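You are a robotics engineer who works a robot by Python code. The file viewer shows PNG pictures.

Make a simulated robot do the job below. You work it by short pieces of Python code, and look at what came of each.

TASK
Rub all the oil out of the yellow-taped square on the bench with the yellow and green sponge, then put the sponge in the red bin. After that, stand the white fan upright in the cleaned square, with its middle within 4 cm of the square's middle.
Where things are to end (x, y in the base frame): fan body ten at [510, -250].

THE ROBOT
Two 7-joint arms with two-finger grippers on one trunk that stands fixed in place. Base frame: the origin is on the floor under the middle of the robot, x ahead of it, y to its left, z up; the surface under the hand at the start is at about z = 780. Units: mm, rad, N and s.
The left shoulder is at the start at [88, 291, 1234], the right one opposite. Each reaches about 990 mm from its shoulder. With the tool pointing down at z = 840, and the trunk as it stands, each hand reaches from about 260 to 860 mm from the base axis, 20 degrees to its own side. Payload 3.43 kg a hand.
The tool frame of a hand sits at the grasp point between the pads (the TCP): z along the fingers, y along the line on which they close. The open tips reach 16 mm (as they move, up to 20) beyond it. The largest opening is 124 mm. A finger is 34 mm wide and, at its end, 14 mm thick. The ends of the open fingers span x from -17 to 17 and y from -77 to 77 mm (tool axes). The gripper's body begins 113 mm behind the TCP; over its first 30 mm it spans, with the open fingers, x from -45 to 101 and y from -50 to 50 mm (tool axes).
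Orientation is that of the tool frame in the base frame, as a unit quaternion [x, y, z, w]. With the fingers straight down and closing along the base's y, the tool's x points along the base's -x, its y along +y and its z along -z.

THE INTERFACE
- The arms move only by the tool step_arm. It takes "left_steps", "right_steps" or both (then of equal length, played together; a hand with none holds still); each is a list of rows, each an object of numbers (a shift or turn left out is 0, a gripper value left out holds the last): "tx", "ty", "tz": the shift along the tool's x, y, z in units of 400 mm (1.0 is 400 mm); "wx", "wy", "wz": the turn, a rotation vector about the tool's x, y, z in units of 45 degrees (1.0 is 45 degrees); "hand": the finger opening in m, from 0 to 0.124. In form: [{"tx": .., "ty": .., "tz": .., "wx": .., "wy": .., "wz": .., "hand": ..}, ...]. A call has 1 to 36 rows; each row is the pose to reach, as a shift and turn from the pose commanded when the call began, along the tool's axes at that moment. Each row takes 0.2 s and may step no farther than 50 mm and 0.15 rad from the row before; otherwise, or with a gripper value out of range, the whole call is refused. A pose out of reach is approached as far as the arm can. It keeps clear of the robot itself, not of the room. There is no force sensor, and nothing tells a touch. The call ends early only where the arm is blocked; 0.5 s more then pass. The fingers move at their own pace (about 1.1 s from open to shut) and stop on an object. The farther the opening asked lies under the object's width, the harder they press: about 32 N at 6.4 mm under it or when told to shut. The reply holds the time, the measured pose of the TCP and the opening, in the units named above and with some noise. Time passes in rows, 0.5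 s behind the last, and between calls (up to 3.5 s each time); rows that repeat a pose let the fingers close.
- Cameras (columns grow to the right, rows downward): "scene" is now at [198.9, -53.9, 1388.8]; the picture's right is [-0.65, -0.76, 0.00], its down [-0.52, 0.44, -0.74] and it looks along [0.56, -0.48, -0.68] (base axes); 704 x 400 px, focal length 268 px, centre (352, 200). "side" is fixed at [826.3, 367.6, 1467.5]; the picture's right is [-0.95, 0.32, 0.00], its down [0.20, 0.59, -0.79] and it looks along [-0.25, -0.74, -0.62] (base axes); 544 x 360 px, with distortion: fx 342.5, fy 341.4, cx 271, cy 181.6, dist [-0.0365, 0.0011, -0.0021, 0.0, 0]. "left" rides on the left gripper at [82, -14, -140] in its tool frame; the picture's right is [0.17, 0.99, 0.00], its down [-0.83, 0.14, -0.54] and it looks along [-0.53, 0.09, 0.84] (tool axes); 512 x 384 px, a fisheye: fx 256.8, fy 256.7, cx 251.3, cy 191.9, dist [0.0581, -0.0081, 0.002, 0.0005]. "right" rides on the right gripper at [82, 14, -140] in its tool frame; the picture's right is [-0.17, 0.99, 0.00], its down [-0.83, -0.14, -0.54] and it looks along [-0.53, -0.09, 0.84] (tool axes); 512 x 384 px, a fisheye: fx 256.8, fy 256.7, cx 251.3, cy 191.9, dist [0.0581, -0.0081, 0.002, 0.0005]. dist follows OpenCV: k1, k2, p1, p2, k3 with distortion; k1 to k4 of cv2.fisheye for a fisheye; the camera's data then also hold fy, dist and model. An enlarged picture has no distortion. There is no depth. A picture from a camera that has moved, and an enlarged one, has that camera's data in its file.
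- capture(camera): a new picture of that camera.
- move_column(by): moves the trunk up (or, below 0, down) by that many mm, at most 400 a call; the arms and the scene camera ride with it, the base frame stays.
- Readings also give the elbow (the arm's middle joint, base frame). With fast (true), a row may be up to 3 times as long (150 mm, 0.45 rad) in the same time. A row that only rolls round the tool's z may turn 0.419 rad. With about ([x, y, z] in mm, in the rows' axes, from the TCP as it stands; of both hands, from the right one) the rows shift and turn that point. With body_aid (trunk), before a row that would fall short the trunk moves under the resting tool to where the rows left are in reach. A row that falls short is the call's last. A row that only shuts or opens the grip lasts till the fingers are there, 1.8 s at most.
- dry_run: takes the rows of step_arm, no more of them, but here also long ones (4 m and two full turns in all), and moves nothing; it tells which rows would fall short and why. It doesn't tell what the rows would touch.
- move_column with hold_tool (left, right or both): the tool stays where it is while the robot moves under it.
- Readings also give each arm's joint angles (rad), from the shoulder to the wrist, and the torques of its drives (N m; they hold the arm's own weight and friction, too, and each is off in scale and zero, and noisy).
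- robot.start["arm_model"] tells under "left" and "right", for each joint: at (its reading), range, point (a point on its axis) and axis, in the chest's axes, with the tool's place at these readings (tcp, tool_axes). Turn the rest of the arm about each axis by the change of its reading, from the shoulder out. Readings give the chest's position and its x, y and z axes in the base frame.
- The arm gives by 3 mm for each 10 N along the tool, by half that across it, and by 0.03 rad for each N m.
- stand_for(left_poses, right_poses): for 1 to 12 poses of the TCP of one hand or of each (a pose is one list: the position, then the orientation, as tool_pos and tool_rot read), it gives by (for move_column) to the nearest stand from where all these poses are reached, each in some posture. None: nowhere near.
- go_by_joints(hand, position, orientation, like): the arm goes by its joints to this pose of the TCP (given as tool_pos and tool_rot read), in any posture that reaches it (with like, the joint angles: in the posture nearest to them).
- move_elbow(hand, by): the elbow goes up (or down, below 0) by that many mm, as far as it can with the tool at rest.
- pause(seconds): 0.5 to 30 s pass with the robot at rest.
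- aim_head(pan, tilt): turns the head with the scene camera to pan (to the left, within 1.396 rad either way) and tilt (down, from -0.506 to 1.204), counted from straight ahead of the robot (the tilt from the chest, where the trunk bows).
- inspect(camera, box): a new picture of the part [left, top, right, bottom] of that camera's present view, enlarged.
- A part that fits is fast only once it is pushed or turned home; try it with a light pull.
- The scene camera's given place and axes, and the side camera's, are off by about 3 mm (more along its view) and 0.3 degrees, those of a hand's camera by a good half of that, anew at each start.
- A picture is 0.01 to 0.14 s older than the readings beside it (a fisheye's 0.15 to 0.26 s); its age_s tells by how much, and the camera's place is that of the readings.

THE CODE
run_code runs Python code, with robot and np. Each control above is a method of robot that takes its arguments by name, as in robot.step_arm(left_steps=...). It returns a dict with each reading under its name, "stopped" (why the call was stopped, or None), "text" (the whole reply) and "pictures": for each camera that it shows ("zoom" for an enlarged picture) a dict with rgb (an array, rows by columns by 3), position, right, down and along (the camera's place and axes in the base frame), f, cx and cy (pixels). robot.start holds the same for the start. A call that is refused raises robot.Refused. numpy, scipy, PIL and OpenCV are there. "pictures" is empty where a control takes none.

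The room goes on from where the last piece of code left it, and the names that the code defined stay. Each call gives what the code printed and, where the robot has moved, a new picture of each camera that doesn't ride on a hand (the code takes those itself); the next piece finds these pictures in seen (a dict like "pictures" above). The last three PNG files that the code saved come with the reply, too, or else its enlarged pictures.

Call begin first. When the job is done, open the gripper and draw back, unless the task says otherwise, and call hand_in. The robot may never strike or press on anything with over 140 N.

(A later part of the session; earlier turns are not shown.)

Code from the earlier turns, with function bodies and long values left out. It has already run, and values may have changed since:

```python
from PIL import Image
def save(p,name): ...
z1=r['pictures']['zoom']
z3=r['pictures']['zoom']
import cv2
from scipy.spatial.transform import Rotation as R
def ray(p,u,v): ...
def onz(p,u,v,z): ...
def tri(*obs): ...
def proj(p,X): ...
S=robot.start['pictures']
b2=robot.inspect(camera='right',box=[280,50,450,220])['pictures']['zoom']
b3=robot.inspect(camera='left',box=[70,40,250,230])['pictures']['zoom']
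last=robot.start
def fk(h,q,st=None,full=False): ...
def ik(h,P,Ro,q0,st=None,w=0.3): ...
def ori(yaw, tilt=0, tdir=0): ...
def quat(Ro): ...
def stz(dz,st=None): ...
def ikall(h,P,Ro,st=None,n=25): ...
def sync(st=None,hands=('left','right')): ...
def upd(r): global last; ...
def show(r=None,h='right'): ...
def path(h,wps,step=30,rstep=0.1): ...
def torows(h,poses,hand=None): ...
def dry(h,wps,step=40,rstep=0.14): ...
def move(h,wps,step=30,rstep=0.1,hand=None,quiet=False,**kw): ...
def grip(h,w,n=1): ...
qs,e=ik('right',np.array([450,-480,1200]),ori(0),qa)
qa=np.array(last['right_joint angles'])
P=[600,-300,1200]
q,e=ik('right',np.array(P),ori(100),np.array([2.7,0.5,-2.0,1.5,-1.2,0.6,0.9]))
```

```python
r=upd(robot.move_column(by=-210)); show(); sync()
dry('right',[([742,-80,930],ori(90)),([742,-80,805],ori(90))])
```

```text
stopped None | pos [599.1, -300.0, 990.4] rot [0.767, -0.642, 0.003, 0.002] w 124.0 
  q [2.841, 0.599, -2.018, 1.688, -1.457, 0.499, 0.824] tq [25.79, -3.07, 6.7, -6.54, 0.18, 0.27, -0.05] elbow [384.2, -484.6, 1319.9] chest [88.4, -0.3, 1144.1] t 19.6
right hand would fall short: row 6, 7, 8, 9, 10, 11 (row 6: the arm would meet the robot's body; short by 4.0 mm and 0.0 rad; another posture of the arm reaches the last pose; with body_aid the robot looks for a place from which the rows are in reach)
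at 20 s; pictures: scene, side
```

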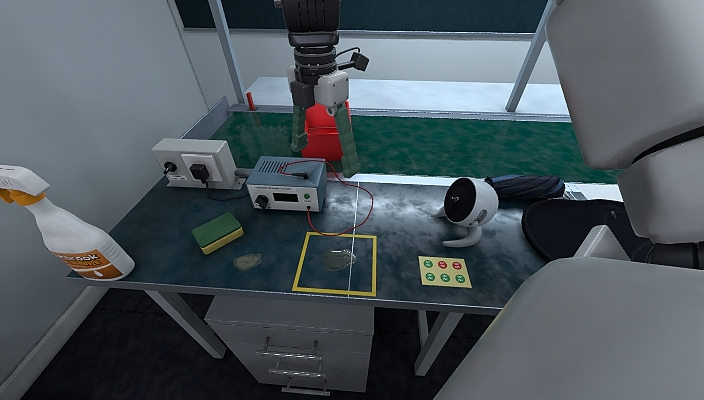

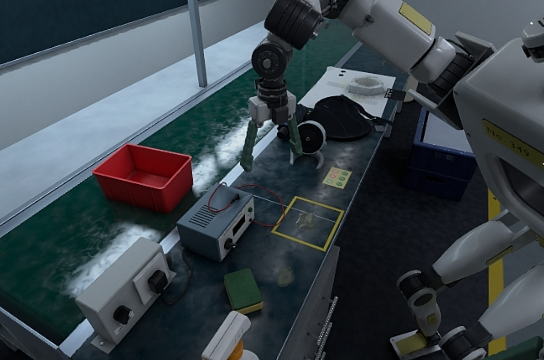

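```python
r=upd(robot.aim_head(pan=-0.3,tilt=0.745))
dry('right',[([742,-80,930],ori(90)),([742,-80,805],ori(90))])
dry('right',[([700,-150,930],ori(90)),([742,-80,860],ori(90)),([742,-80,805],ori(90))])
dry('right',[([700,-150,930],ori(90,10,90)),([742,-80,860],ori(90,10,90)),([742,-80,805],ori(90,10,90))])
```

```text
right hand would fall short: row 6, 7, 8, 9, 10, 11 (row 6: the arm would meet the robot's body; short by 4.0 mm and 0.0 rad; another posture of the arm reaches the last pose; with body_aid the robot looks for a place from which the rows are in reach)
right hand would fall short: row 7, 8, 9, 10 (row 7: the arm would meet the robot's body; short by 9.0 mm and 0.0 rad; another posture of the arm reaches the last pose; with body_aid the robot looks for a place from which the rows are in reach)
every row is in reach
at 21 s; pictures: scene, side
```

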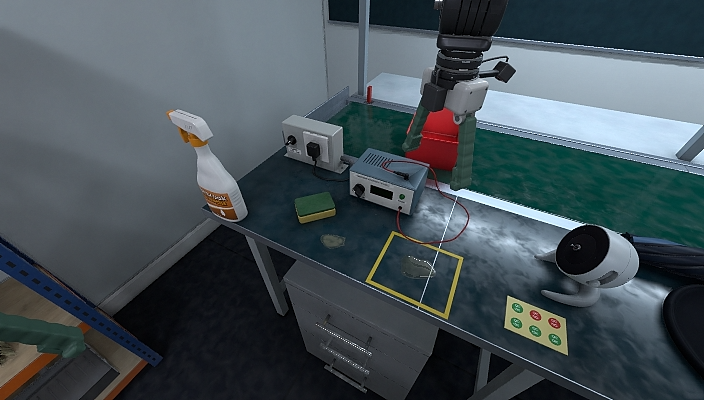

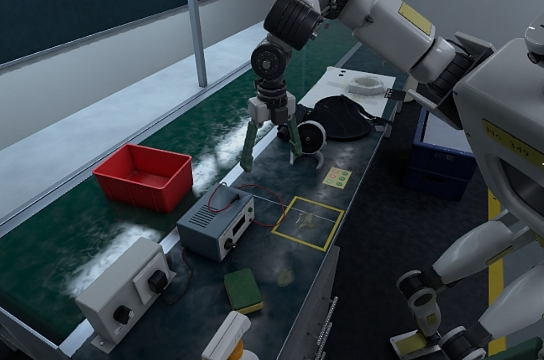

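```python
for tl in (4,6,8):
    print(tl); dry('right',[([610,-250,990],ori(190)),([680,-170,950],ori(270,tl,90)),([742,-80,880],ori(270,tl,90)),([742,-80,800],ori(270,tl,90))])
```

```text
4
right hand would fall short: row 26, 27, 28 (row 26: the arm would meet the robot's body; short by 18.0 mm and 0.0 rad; another posture of the arm reaches the last pose; with body_aid the robot looks for a place from which the rows are in reach)
6
right hand would fall short: row 26 (row 26: the arm would meet the robot's body; short by 8.0 mm and 0.0 rad; another posture of the arm reaches the last pose; with body_aid the robot looks for a place from which the rows are in reach)
8
every row is in reach
at 21 s; pictures: scene, side
```

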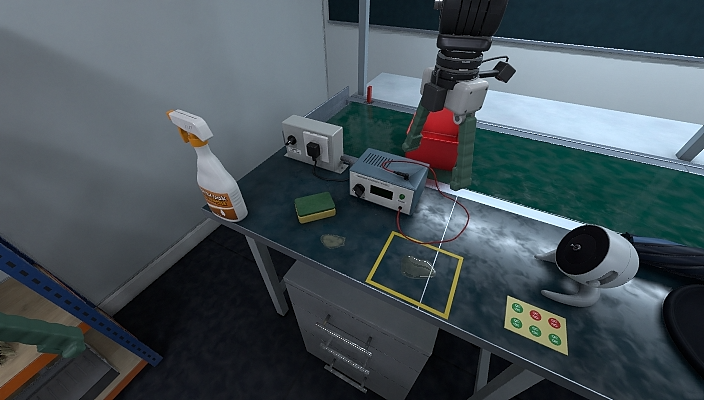

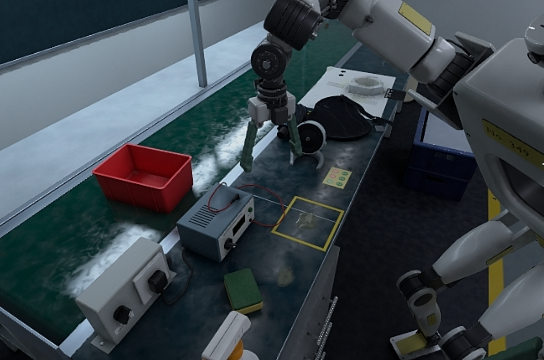

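```python
sc=seen['scene']
print('bottle base',onz(sc,232,212,782),onz(sc,248,212,782), 'head',tri((sc,212,132),(seen['side'],243,320)),tri((sc,170,112),(S['scene'],50,210)))
Rg=ori(270,10,90)
move('right',[([610,-250,990],ori(190)),([680,-170,950],Rg),([730,-110,900],Rg)],hand=0.11)
d1=robot.capture(camera='right')['pictures']['right']; save(d1,'d1.png')
uv=proj(d1,[742,-80,800])[0]; print(uv)
d2=robot.inspect(camera='right',box=[int(uv[0]-90),int(uv[1]-90),int(uv[0]+90),int(uv[1]+90)])['pictures']['zoom']; save(d2,'d2.png')
uv=proj(sc,[742,-80,800])[0]; print(uv)
d3=robot.inspect(camera='scene',box=[int(uv[0]-60),int(uv[1]-40),int(uv[0]+60),int(uv[1]+30)])['pictures']['zoom']; save(d3,'d3.png')
```

```text
bottle base [809.14 130.17 782.  ] [796.67  89.95 782.  ] head (array([ 784. ,  105.1, 1017.2]), [7.7, 7.7]) (array([ 711.3,  117.7, 1101.7]), [11.2, 11.2])
stopped None | pos [732.8, -110.2, 899.2] rot [0.705, 0.704, 0.062, -0.065] w 110.0 
  q [2.583, 0.098, -2.164, 1.026, -1.105, 0.707, -2.128] tq [33.94, 1.51, 5.3, -8.11, 0.49, 0.43, -0.01] elbow [470.2, -301.3, 1250.3] chest [90.0, 0.3, 1140.6] t 28.3
[259.27 116.3 ]
[315.11 207.63]
at 28 s; pictures: scene, side, d1.png, d2.png, d3.png
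```

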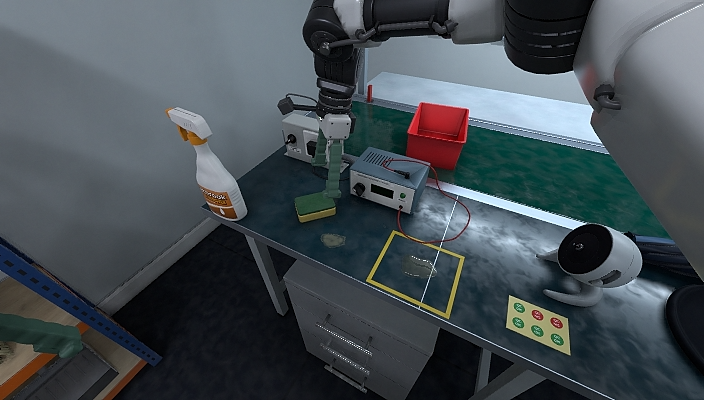

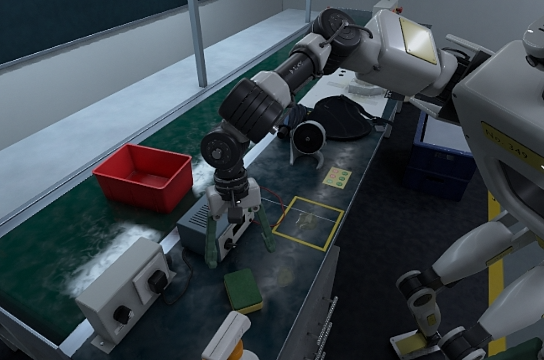

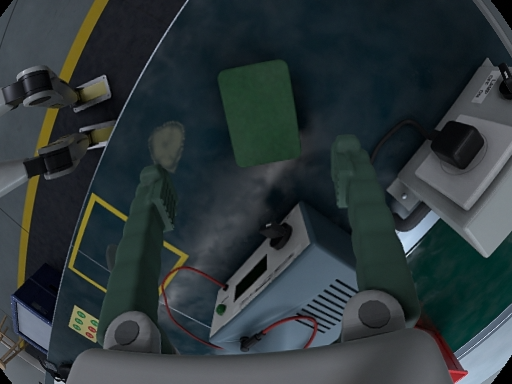

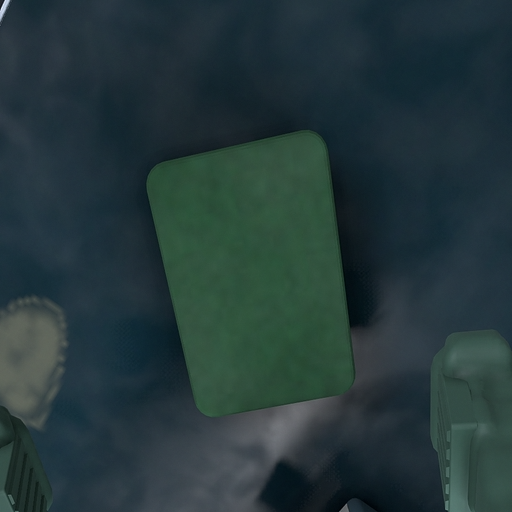

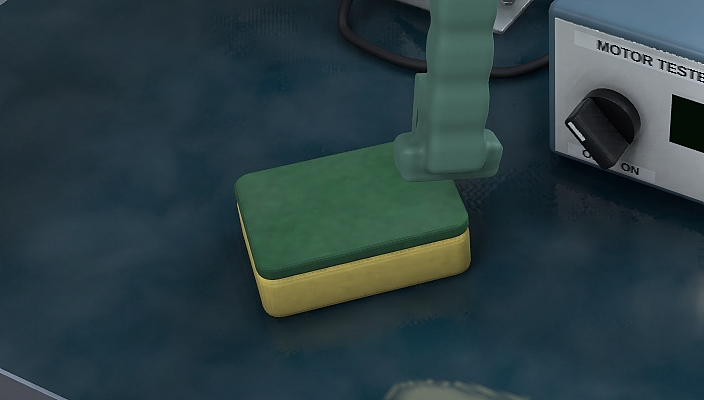

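```python
for z in (808,812,816):
    cs=np.array([onz(d2,u,v,z) for u,v in [(143,167),(325,126),(357,391),(199,420)]])
    print(z,cs[:,:2].round(1).tolist(),cs.mean(0))
print(tri((d2,149,171),(d3,262,268)),tri((d2,320,132),(d3,236,181)),tri((d2,203,413),(d3,468,220)))
print('bottom',onz(d3,270,317,782),onz(d3,470,268,782),onz(d3,270,317,780))
# bench height from tape corners with hand cam
print(tri((d1,91,194),(z1,363,318),(z3,349,180),(b2,353,224),(b3,393,239)))
print('stain',tri((d2,40,430),(z1,271,206)))
```

```text
808 [[710.5, -31.6], [775.4, -29.8], [778.0, -124.9], [712.8, -127.1]] [744.18 -78.32 808.  ]
812 [[711.1, -32.0], [775.0, -30.2], [777.5, -123.7], [713.4, -125.9]] [744.24 -77.95 812.  ]
816 [[711.7, -32.4], [774.5, -30.6], [777.0, -122.6], [714.0, -124.7]] [744.3  -77.57 816.  ]
(array([713.2, -35.3, 815. ]), [1.5, 1.5]) (array([772.8, -33. , 813.6]), [1.2, 1.2]) (array([ 715.9, -125.1,  814. ]), [2.4, 2.4])
bottom [715.5  -36.24 782.  ] [ 718.61 -127.64  782.  ] [717.41 -36.29 780.  ]
(array([ 509.1, -136.8,  782.5]), [1.5, 3.5, 1.9, 0.9, 1.2])
stain (array([ 635.1, -130.5,  782.2]), [2.4, 2.4])
at 28 s; pictures: none, as the robot has not moved
```

```python
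sync(hands=('right',))
Rg=ori(271.5,10,91.5)
move('right',[([744,-80,860],Rg)],step=20,hand=0.1)
move('right',[([744,-80,811],Rg)],step=12,hand=0.1)
d1=robot.capture(camera='right')['pictures']['right']; save(d1,'d1.png')
d3=robot.inspect(camera='scene',box=[255,167,375,237])['pictures']['zoom']; save(d3,'d3.png')
d4=robot.inspect(camera='side',box=[195,255,295,325])['pictures']['zoom']; save(d4,'d4.png')
```

```text
stopped None | pos [743.8, -79.3, 859.9] rot [0.696, 0.712, 0.062, -0.062] w 99.8 
  q [2.506, 0.007, -2.194, 0.92, -1.058, 0.705, -2.131] tq [34.9, 2.2, 4.59, -8.18, 0.43, 0.38, -0.04] elbow [480.0, -268.5, 1224.6] chest [90.2, 0.5, 1140.6] t 29.3
stopped None | pos [742.7, -80.4, 812.5] rot [0.696, 0.712, 0.063, -0.062] w 99.8 
  q [2.429, 0.014, -2.196, 0.927, -1.007, 0.637, -2.115] tq [34.93, 1.94, 4.84, -7.36, 0.49, 0.34, -0.02] elbow [484.8, -268.5, 1193.0] chest [90.0, 0.2, 1140.6] t 30.7
at 31 s; pictures: scene, side, d1.png, d3.png, d4.png
```

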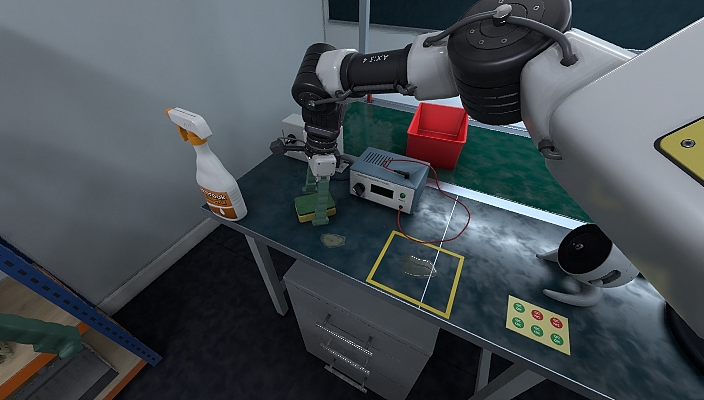

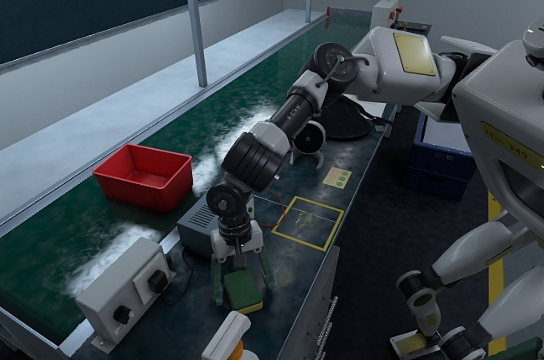

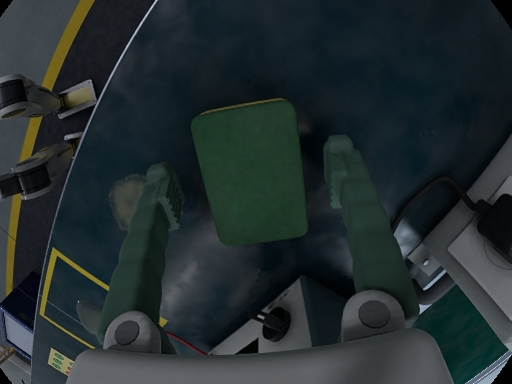

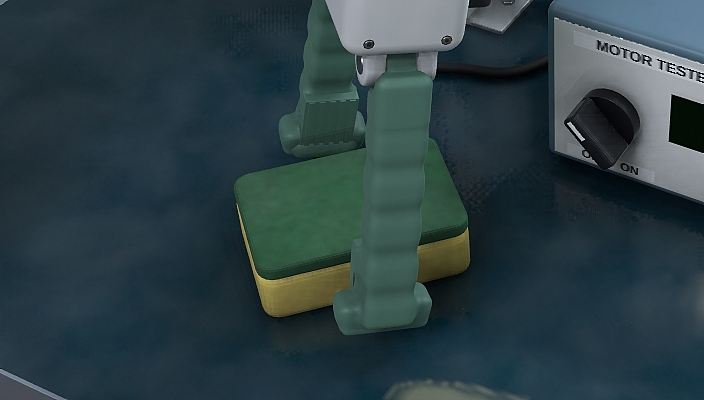

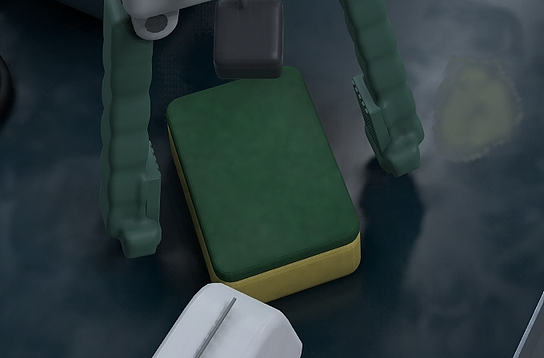

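```python
grip('right',0.075)
grip('right',0.05); grip('right',0.05,2)
grasp=(np.array(last['right_tool_pos']),R.from_quat(last['right_tool_rot']).as_matrix())
d1=robot.capture(camera='right')['pictures']['right']; save(d1,'d1.png'); held0=d1
d3=robot.inspect(camera='scene',box=[255,167,375,237])['pictures']['zoom']; save(d3,'d3.png')
d4=robot.inspect(camera='side',box=[195,255,295,325])['pictures']['zoom']; save(d4,'d4.png')
```

```text
stopped None | pos [742.6, -80.3, 812.7] rot [0.696, 0.712, 0.063, -0.062] w 74.7 
  q [2.431, 0.016, -2.194, 0.927, -1.007, 0.635, -2.115] tq [34.39, 1.16, 4.62, -7.52, 0.42, 0.42, -0.06] elbow [484.8, -268.5, 1193.0] chest [89.9, 0.3, 1140.6] t 31.5
stopped None | pos [742.6, -80.3, 813.0] rot [0.696, 0.712, 0.063, -0.062] w 51.1 
  q [2.431, 0.016, -2.194, 0.927, -1.007, 0.637, -2.115] tq [33.99, 1.28, 4.45, -7.29, 0.37, 0.36, -0.03] elbow [486.0, -270.4, 1193.9] chest [89.9, 0.3, 1140.7] t 32.3
stopped None | pos [742.6, -80.3, 813.0] rot [0.696, 0.712, 0.063, -0.062] w 51.1 
  q [2.431, 0.016, -2.194, 0.927, -1.007, 0.637, -2.115] tq [33.72, 1.63, 4.96, -7.59, 0.33, 0.36, -0.06] elbow [487.9, -269.0, 1191.4] chest [89.8, 0.3, 1140.6] t 32.8
at 33 s; pictures: scene, side, d1.png, d3.png, d4.png
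```

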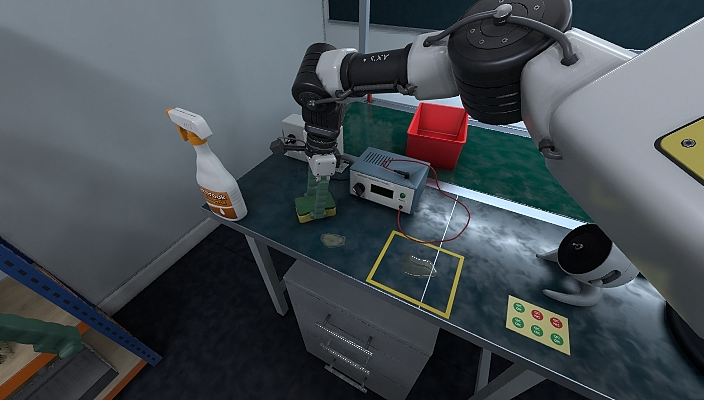

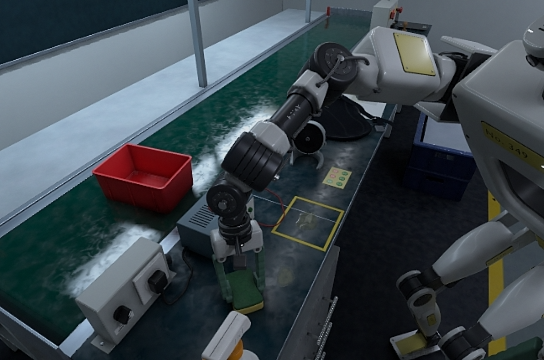

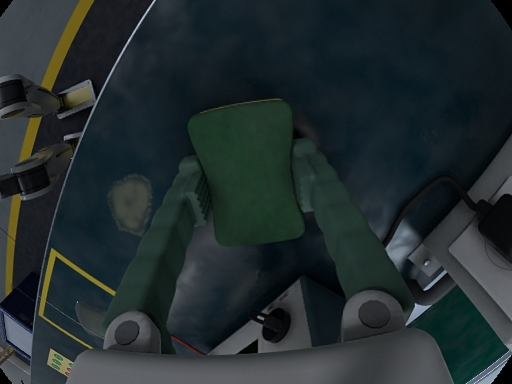

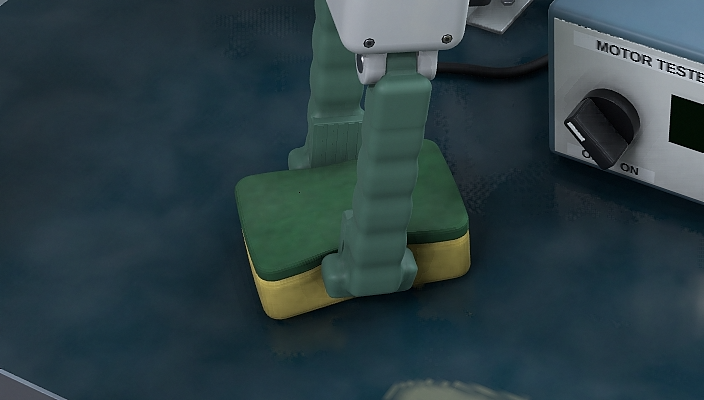

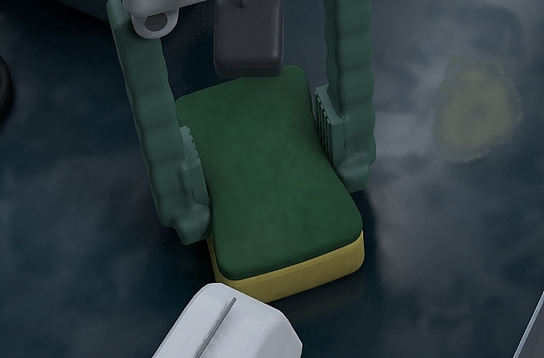

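```python
grip('right',0.040); grip('right',0.040,2)
d1=robot.capture(camera='right')['pictures']['right']; save(d1,'d1.png'); held0=d1
d3=robot.inspect(camera='scene',box=[255,167,375,237])['pictures']['zoom']; save(d3,'d3.png')
d4=robot.inspect(camera='side',box=[195,255,295,325])['pictures']['zoom']; save(d4,'d4.png')
```

```text
stopped None | pos [741.7, -79.6, 812.2] rot [0.697, 0.712, 0.063, -0.061] w 40.8 
  q [2.431, 0.016, -2.194, 0.929, -1.007, 0.635, -2.115] tq [32.6, 1.74, 4.32, -6.98, 0.33, 0.29, -0.03] elbow [487.8, -269.0, 1192.9] chest [89.7, 0.3, 1140.7] t 33.6
stopped None | pos [741.6, -79.7, 811.8] rot [0.697, 0.712, 0.063, -0.061] w 41.6 
  q [2.431, 0.016, -2.194, 0.929, -1.005, 0.634, -2.115] tq [32.8, 1.49, 4.06, -7.36, 0.36, 0.43, -0.06] elbow [487.1, -270.6, 1194.0] chest [89.7, 0.3, 1140.7] t 34.3
at 34 s; pictures: scene, side, d1.png, d3.png, d4.png
```

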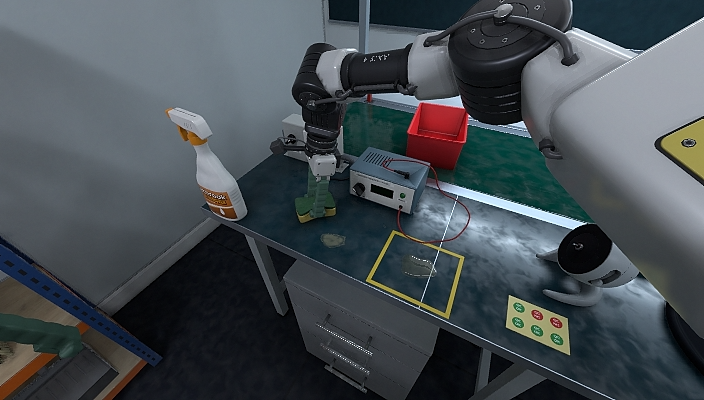

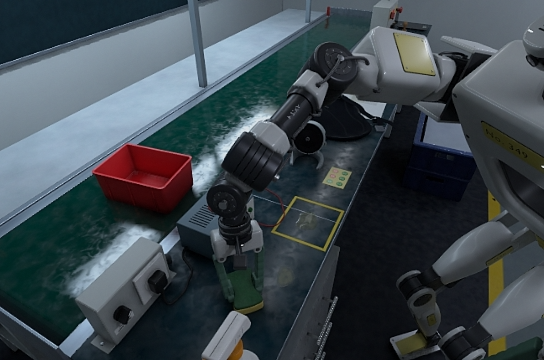

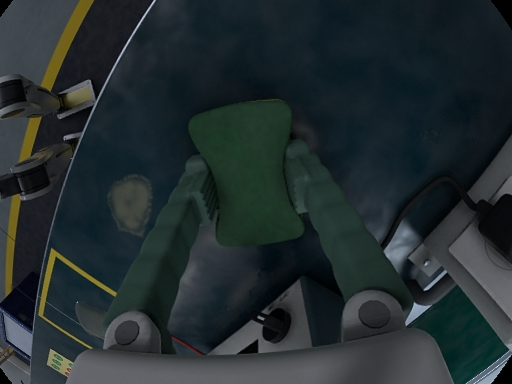

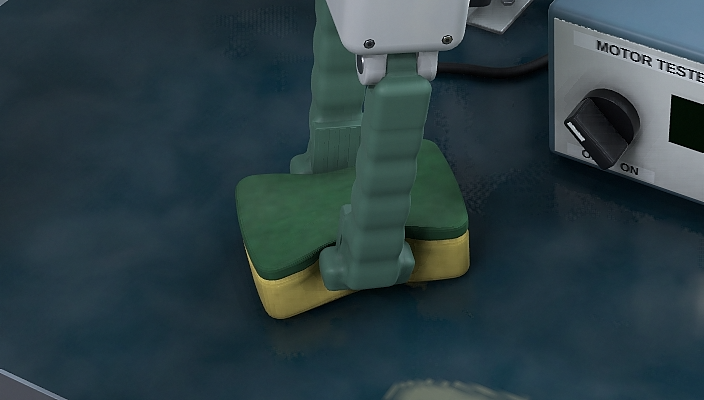

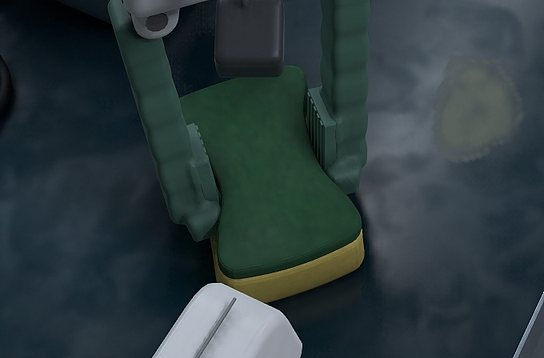

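```python
grip('right',0.034); grip('right',0.034,2)
move('right',[([738,-88,860],Rg),([700,-110,900],Rg)],step=15)
d1=robot.capture(camera='right')['pictures']['right']; save(d1,'d1.png'); held0=d1
sc=robot.capture(camera='scene')['pictures']['scene']
uv=proj(sc,last['right_tool_pos'])[0]
d3=robot.inspect(camera='scene',box=[int(uv[0]-60),int(uv[1]-35),int(uv[0]+60),int(uv[1]+35)])['pictures']['zoom']; save(d3,'d3.png')
C=np.array([504.5,-251.,0]); U=np.array([1,-1,0])/2**.5; V=np.array([1,1,0])/2**.5
def sq(u,v,z): return C+U*u+V*v+[0,0,z]
Rw=ori(135,10,-45)
dry('right',[(sq(10,140,900),ori(200,10,20)),(sq(0,55,880),Rw),(sq(0,55,805),Rw),(sq(0,-55,805),Rw)])
```

```text
stopped None | pos [741.9, -79.4, 812.0] rot [0.697, 0.712, 0.063, -0.061] w 36.7 
  q [2.431, 0.014, -2.194, 0.927, -1.005, 0.635, -2.115] tq [33.04, 1.64, 4.54, -6.79, 0.37, 0.29, 0.03] elbow [487.1, -270.6, 1194.0] chest [89.8, 0.3, 1140.7] t 35.6
stopped None | pos [741.7, -79.5, 811.9] rot [0.697, 0.712, 0.063, -0.061] w 36.4 
  q [2.431, 0.016, -2.194, 0.93, -1.005, 0.634, -2.115] tq [32.25, 1.3, 4.27, -6.74, 0.4, 0.37, 0.0] elbow [486.1, -271.3, 1195.1] chest [89.7, 0.3, 1140.7] t 36.9
stopped None | pos [698.8, -110.5, 903.4] rot [0.697, 0.712, 0.063, -0.062] w 35.6 
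  q [2.615, 0.192, -2.087, 1.246, -1.103, 0.597, -2.044] tq [31.52, 0.59, 5.82, -7.18, 0.41, 0.46, -0.09] elbow [463.5, -335.3, 1264.2] chest [89.7, 0.2, 1140.7] t 39.0
every row is in reach
at 39 s; pictures: scene, side, d1.png, d3.png
```

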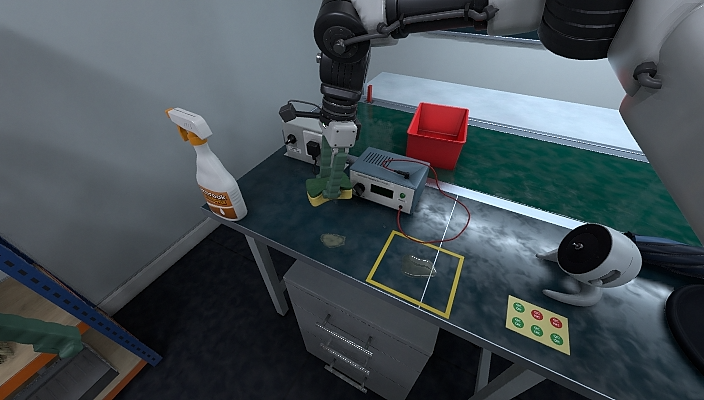

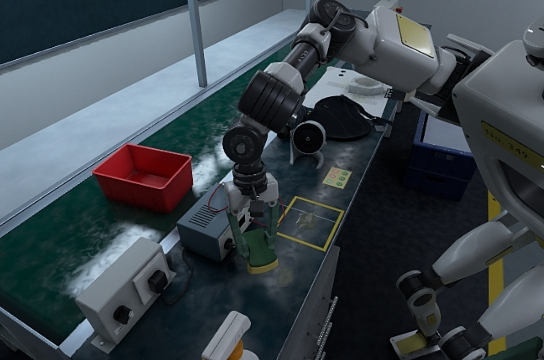

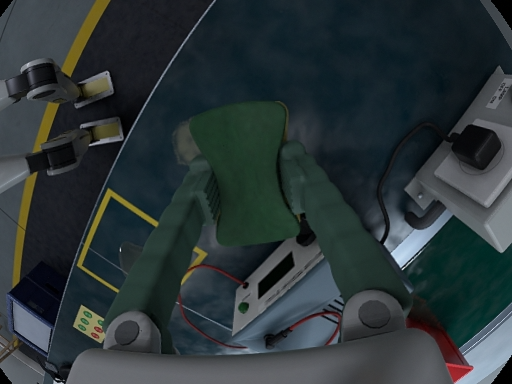

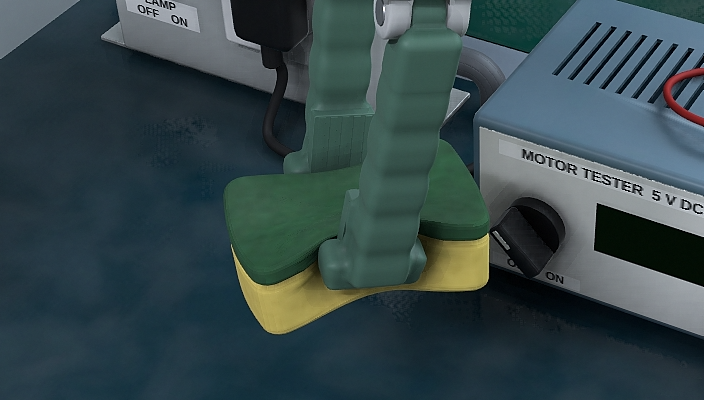

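```python
upd(robot.aim_head(pan=-0.55,tilt=0.9))
move('right',[(sq(10,140,900),ori(200,10,20)),(sq(0,55,880),Rw),(sq(0,55,835),Rw)],step=20,rstep=0.12)
def zoomat(cam,X,hw,hh,name=None):
    p=robot.capture(camera=cam)['pictures'][cam]
    uv=proj(p,X)[0]; H,W=p['rgb'].shape[:2]
    x0=int(np.clip(uv[0]-hw,0,W-2*hw)); y0=int(np.clip(uv[1]-hh,0,H-2*hh))
    z=robot.inspect(camera=cam,box=[x0,y0,x0+2*hw,y0+2*hh])['pictures']['zoom']
    if name: save(z,name)
    return z
def look(X=None):
    X=sq(0,0,790) if X is None else X
    p=robot.capture(camera='right')['pictures']['right']; save(p,'h.png')
    return p,zoomat('scene',X,88,50,'s.png'),zoomat('side',X,54,36,'t.png')
l=look()
```

```text
stopped None | pos [541.9, -210.0, 837.0] rot [0.92, -0.381, 0.08, 0.034] w 35.6 
  q [2.637, 0.41, -2.075, 2.053, -1.232, 0.082, 0.785] tq [26.47, 0.38, 6.22, -4.5, -0.09, 0.13, -0.06] elbow [443.7, -419.4, 1273.3] chest [89.9, -0.6, 1143.4] t 45.4
at 45 s; pictures: scene, side, h.png, s.png, t.png
```

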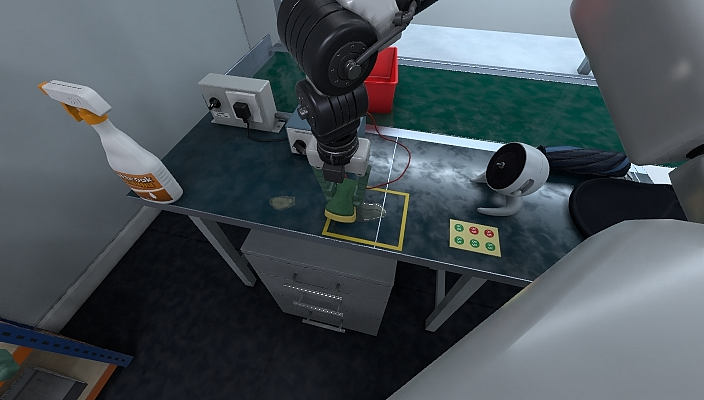

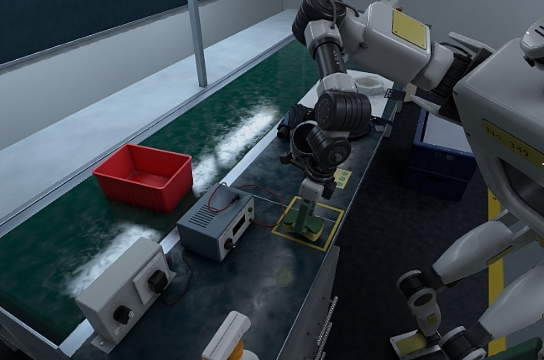

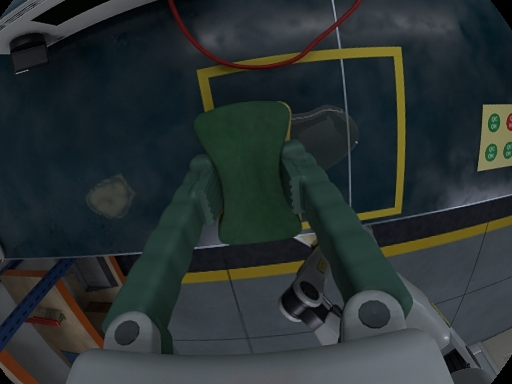

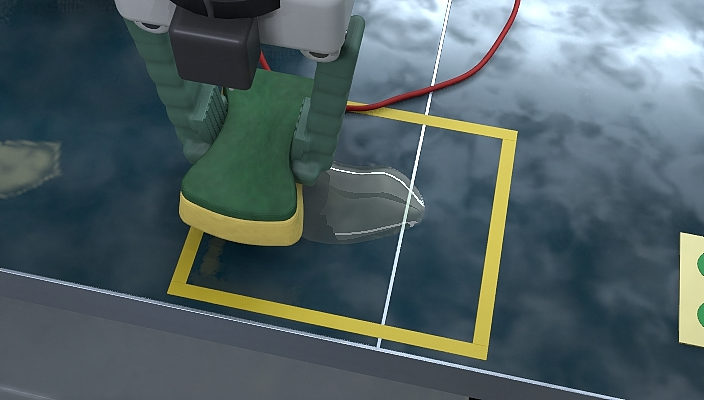

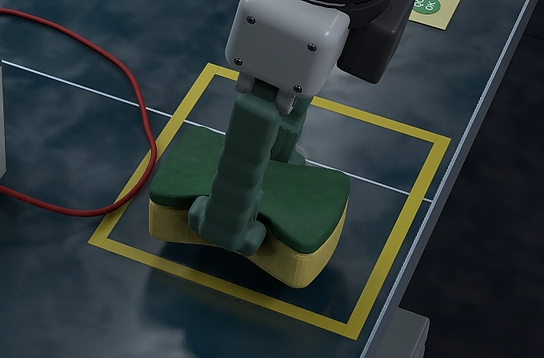

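```python
sync(hands=('right',))
move('right',[(sq(1,55,818),Rw)],step=10)
move('right',[(sq(1,55,812),Rw)],step=3)
move('right',[(sq(1,55,807),Rw)],step=3)
l=look()
```

```text
stopped None | pos [544.9, -214.2, 816.5] rot [0.921, -0.38, 0.08, 0.034] w 35.6 
  q [2.597, 0.41, -2.093, 2.032, -1.218, 0.044, 0.768] tq [26.32, 0.16, 6.27, -4.58, -0.03, 0.14, -0.07] elbow [447.0, -419.6, 1254.7] chest [90.0, -0.7, 1143.4] t 46.2
stopped None | pos [544.7, -213.9, 812.9] rot [0.92, -0.381, 0.081, 0.033] w 35.9 
  q [2.587, 0.41, -2.094, 2.03, -1.216, 0.031, 0.768] tq [25.4, -0.5, 5.69, -3.58, 0.01, 0.14, 0.02] elbow [451.1, -419.2, 1252.2] chest [89.6, -0.6, 1143.4] t 46.8
stopped None | pos [544.5, -214.6, 809.9] rot [0.92, -0.381, 0.081, 0.033] w 35.9 
  q [2.581, 0.408, -2.096, 2.028, -1.213, 0.023, 0.768] tq [23.54, 0.1, 5.08, -3.33, 0.06, 0.14, -0.04] elbow [453.2, -420.8, 1249.2] chest [89.5, -0.5, 1143.4] t 47.7
at 48 s; pictures: scene, side, h.png, s.png, t.png
```

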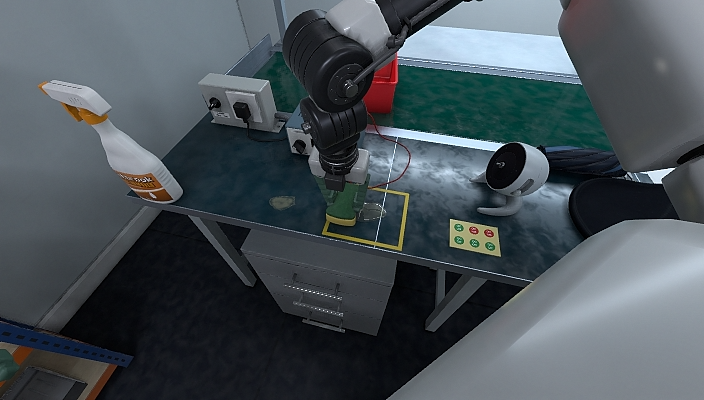

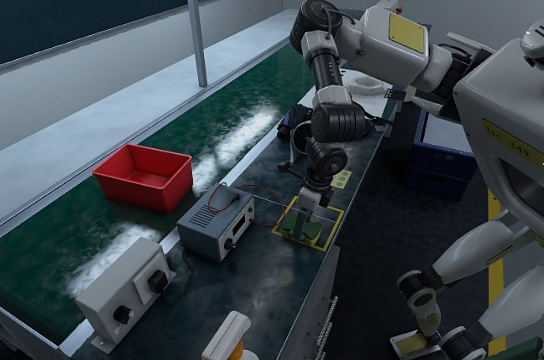

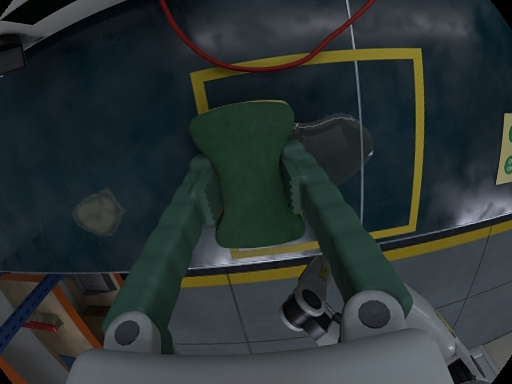

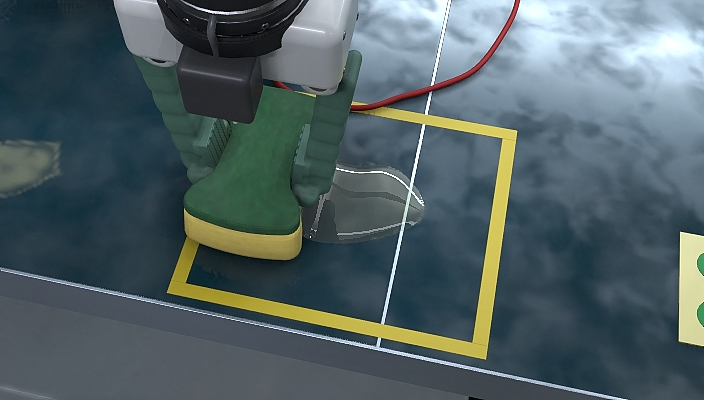

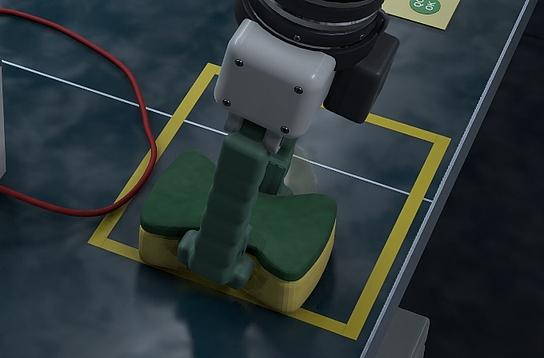

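```python
move('right',[(sq(1,10,806.5),Rw)],step=4)
l=look()
```

```text
stopped None | pos [513.9, -244.1, 808.3] rot [0.921, -0.38, 0.083, 0.029] w 35.9 
  q [2.618, 0.503, -2.121, 2.175, -1.21, -0.021, 0.806] tq [21.6, -0.25, 3.53, -1.66, -0.88, 1.15, -0.05] elbow [434.8, -451.3, 1252.2] chest [90.1, 1.1, 1139.8] t 50.4
at 50 s; pictures: scene, side, h.png, s.png, t.png
```

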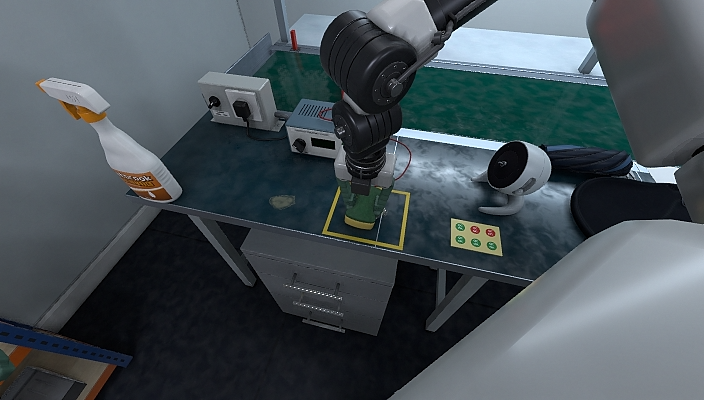

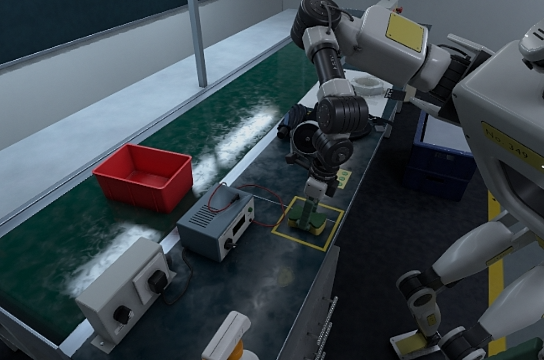

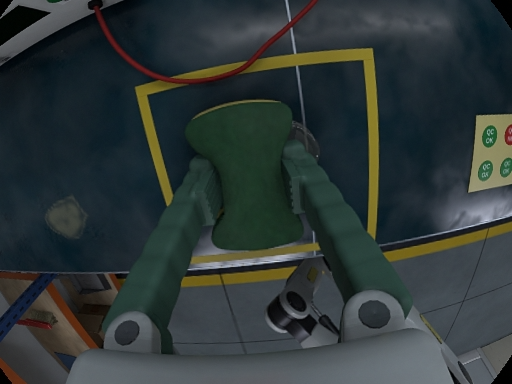

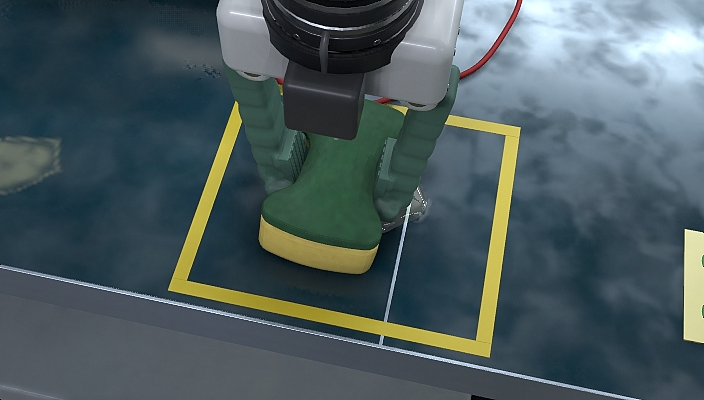

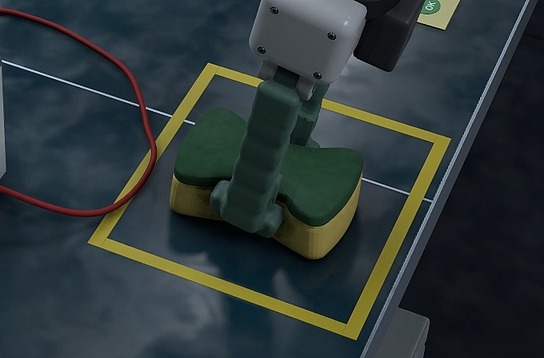

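```python
move('right',[(sq(1,-45,807),Rw)],step=5)
l1=look()
save(l1[0],'h1.png')
move('right',[(sq(1,50,807),Rw)],step=6)
move('right',[(sq(1,55,840),Rw),(sq(1,100,860),Rw)],step=15)
l=look()
```

```text
stopped None | pos [474.8, -283.1, 807.5] rot [0.921, -0.38, 0.083, 0.029] w 35.9 
  q [2.634, 0.614, -2.161, 2.32, -1.218, -0.089, 0.827] tq [19.4, -1.8, 2.88, -0.64, -0.85, 1.3, 0.0] elbow [411.8, -492.2, 1252.3] chest [88.8, 0.0, 1143.7] t 53.3
stopped None | pos [539.7, -217.4, 806.4] rot [0.921, -0.38, 0.081, 0.034] w 35.9 
  q [2.592, 0.414, -2.11, 2.047, -1.206, 0.021, 0.777] tq [24.63, -1.29, 7.06, -5.04, 1.13, -0.72, 0.01] elbow [449.7, -422.8, 1250.0] chest [88.6, 0.6, 1142.6] t 56.9
stopped None | pos [575.6, -181.2, 860.4] rot [0.92, -0.381, 0.081, 0.031] w 35.5 
  q [2.651, 0.333, -2.033, 1.904, -1.262, 0.164, 0.724] tq [27.59, 0.91, 6.4, -5.07, -0.02, 0.14, -0.01] elbow [451.1, -393.0, 1274.6] chest [89.9, 0.8, 1141.4] t 58.8
at 59 s; pictures: scene, side, h.png, s.png, t.png
```

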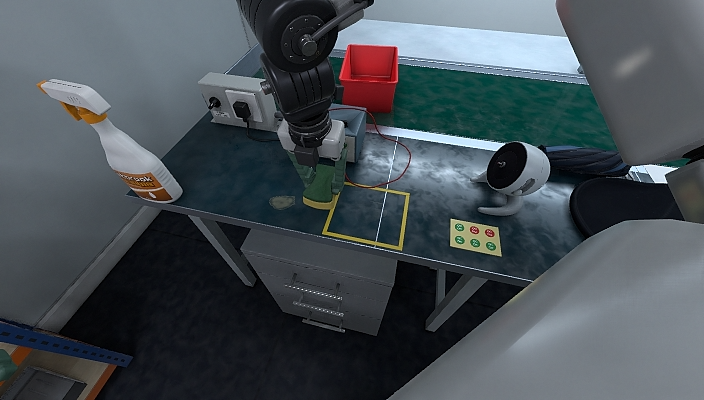

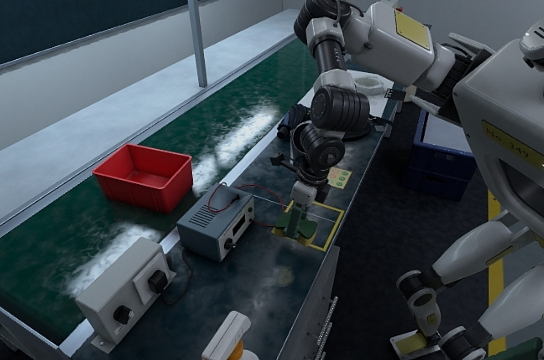

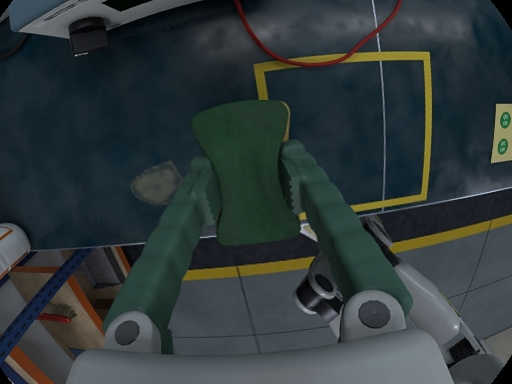

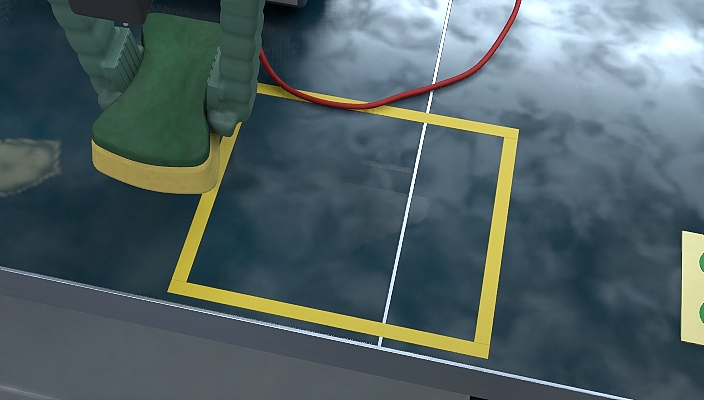

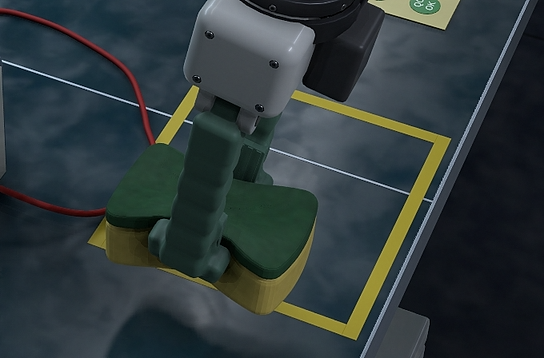

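```python
def rect(p,half=95,sc=3,z=782):
    g=np.linspace(half,-half,2*half*sc)
    uu,vv=np.meshgrid(g,g,indexing='ij')
    X=C+uu.reshape(-1,1)*U+vv.reshape(-1,1)*V+[0,0,z]
    m=proj(p,X).astype(np.float32).reshape(len(g),len(g),2)
    return cv2.remap(np.asarray(p['rgb']).astype(np.uint8),m[...,0],m[...,1],cv2.INTER_CUBIC)
def enh(im):
    n=im.shape[0]; c=im[n//4:3*n//4,n//4:3*n//4]
    lo,hi=np.percentile(c,1),np.percentile(c,96)
    return np.clip((im.astype(float)-lo)/(hi-lo)*220+10,0,255).astype(np.uint8)
def survey(name='sv.png'):
    a=zoomat('scene',sq(0,0,782),62,35); b=zoomat('right',sq(0,0,782),100,100)
    Image.fromarray(np.hstack([enh(rect(a)),enh(rect(b))])).save(name); return a,b
sv1=survey()
```

```text
at 59 s; pictures: sv.png
```

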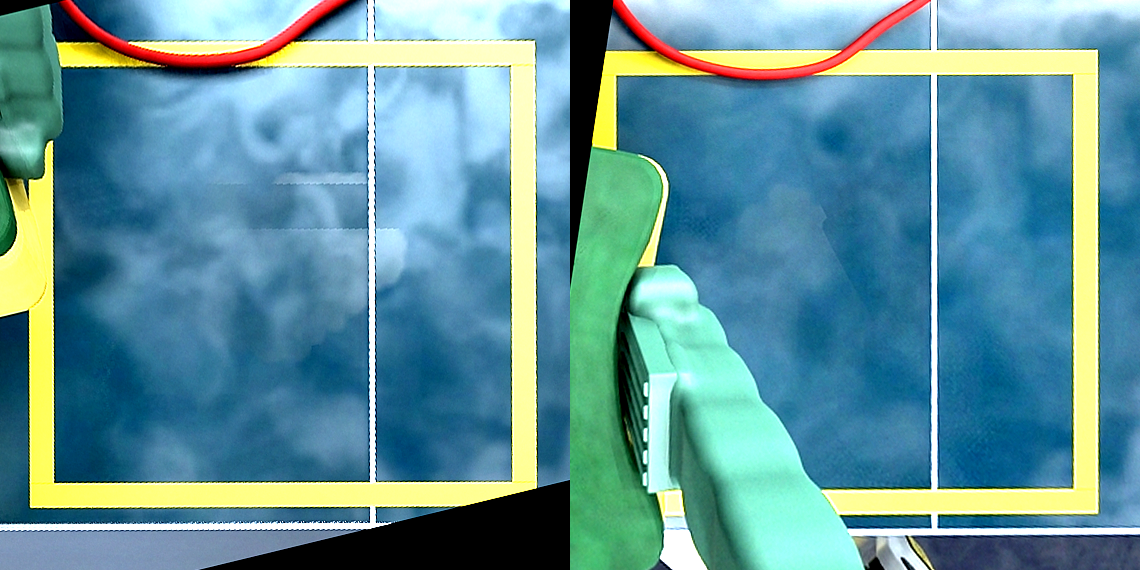

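```python
zr=806
move('right',[(sq(1,48,840),Rw),(sq(1,48,818),Rw)],step=15,quiet=True)
move('right',[(sq(1,48,zr),Rw)],step=4)
for u in (1,10,-10,1):
    move('right',[(sq(u,46,zr),Rw),(sq(u,-46,zr),Rw),(sq(u,46,zr),Rw)],step=9)
move('right',[(sq(1,50,840),Rw),(sq(1,100,860),Rw)],step=15)
l=look()
sv2=survey()
```

```text
stopped None | pos [538.6, -218.2, 808.3] rot [0.92, -0.381, 0.083, 0.031] w 35.9 
  q [2.595, 0.421, -2.107, 2.061, -1.206, 0.016, 0.785] tq [23.03, -1.31, 5.08, -3.12, 0.3, 0.37, 0.03] elbow [446.7, -422.2, 1252.7] chest [89.9, 0.8, 1141.3] t 61.3
stopped None | pos [534.7, -223.0, 806.2] rot [0.921, -0.38, 0.08, 0.035] w 35.9 
  q [2.59, 0.428, -2.11, 2.063, -1.211, 0.016, 0.778] tq [24.84, -1.74, 7.42, -5.19, 1.42, -0.84, 0.0] elbow [448.5, -424.2, 1250.5] chest [88.6, -1.1, 1142.6] t 66.3
stopped None | pos [542.8, -229.3, 807.3] rot [0.92, -0.381, 0.08, 0.035] w 35.9 
  q [2.59, 0.442, -2.112, 2.046, -1.211, 0.017, 0.749] tq [24.86, -1.58, 7.23, -5.18, 1.17, -0.76, -0.01] elbow [445.7, -431.4, 1249.9] chest [90.2, 0.2, 1142.1] t 71.4
stopped None | pos [525.8, -212.8, 806.4] rot [0.92, -0.381, 0.081, 0.036] w 35.9 
  q [2.571, 0.408, -2.086, 2.08, -1.229, 0.005, 0.822] tq [24.36, -1.45, 7.54, -4.95, 1.43, -0.86, 0.0] elbow [450.2, -414.8, 1246.2] chest [88.6, 0.3, 1144.8] t 76.8
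stopped None | pos [533.9, -223.2, 805.9] rot [0.921, -0.38, 0.08, 0.035] w 35.9 
  q [2.588, 0.426, -2.108, 2.066, -1.211, 0.014, 0.784] tq [24.52, -1.75, 7.22, -5.38, 1.32, -0.71, 0.03] elbow [446.3, -424.6, 1249.9] chest [89.0, 1.1, 1143.1] t 82.0
stopped None | pos [576.2, -181.4, 859.2] rot [0.92, -0.381, 0.082, 0.031] w 35.5 
  q [2.656, 0.332, -2.047, 1.906, -1.248, 0.164, 0.726] tq [27.2, 0.99, 6.43, -4.59, -0.08, 0.12, 0.03] elbow [447.0, -388.3, 1276.9] chest [89.7, 0.8, 1142.3] t 83.7
at 84 s; pictures: scene, side, s.png, t.png, sv.png
```

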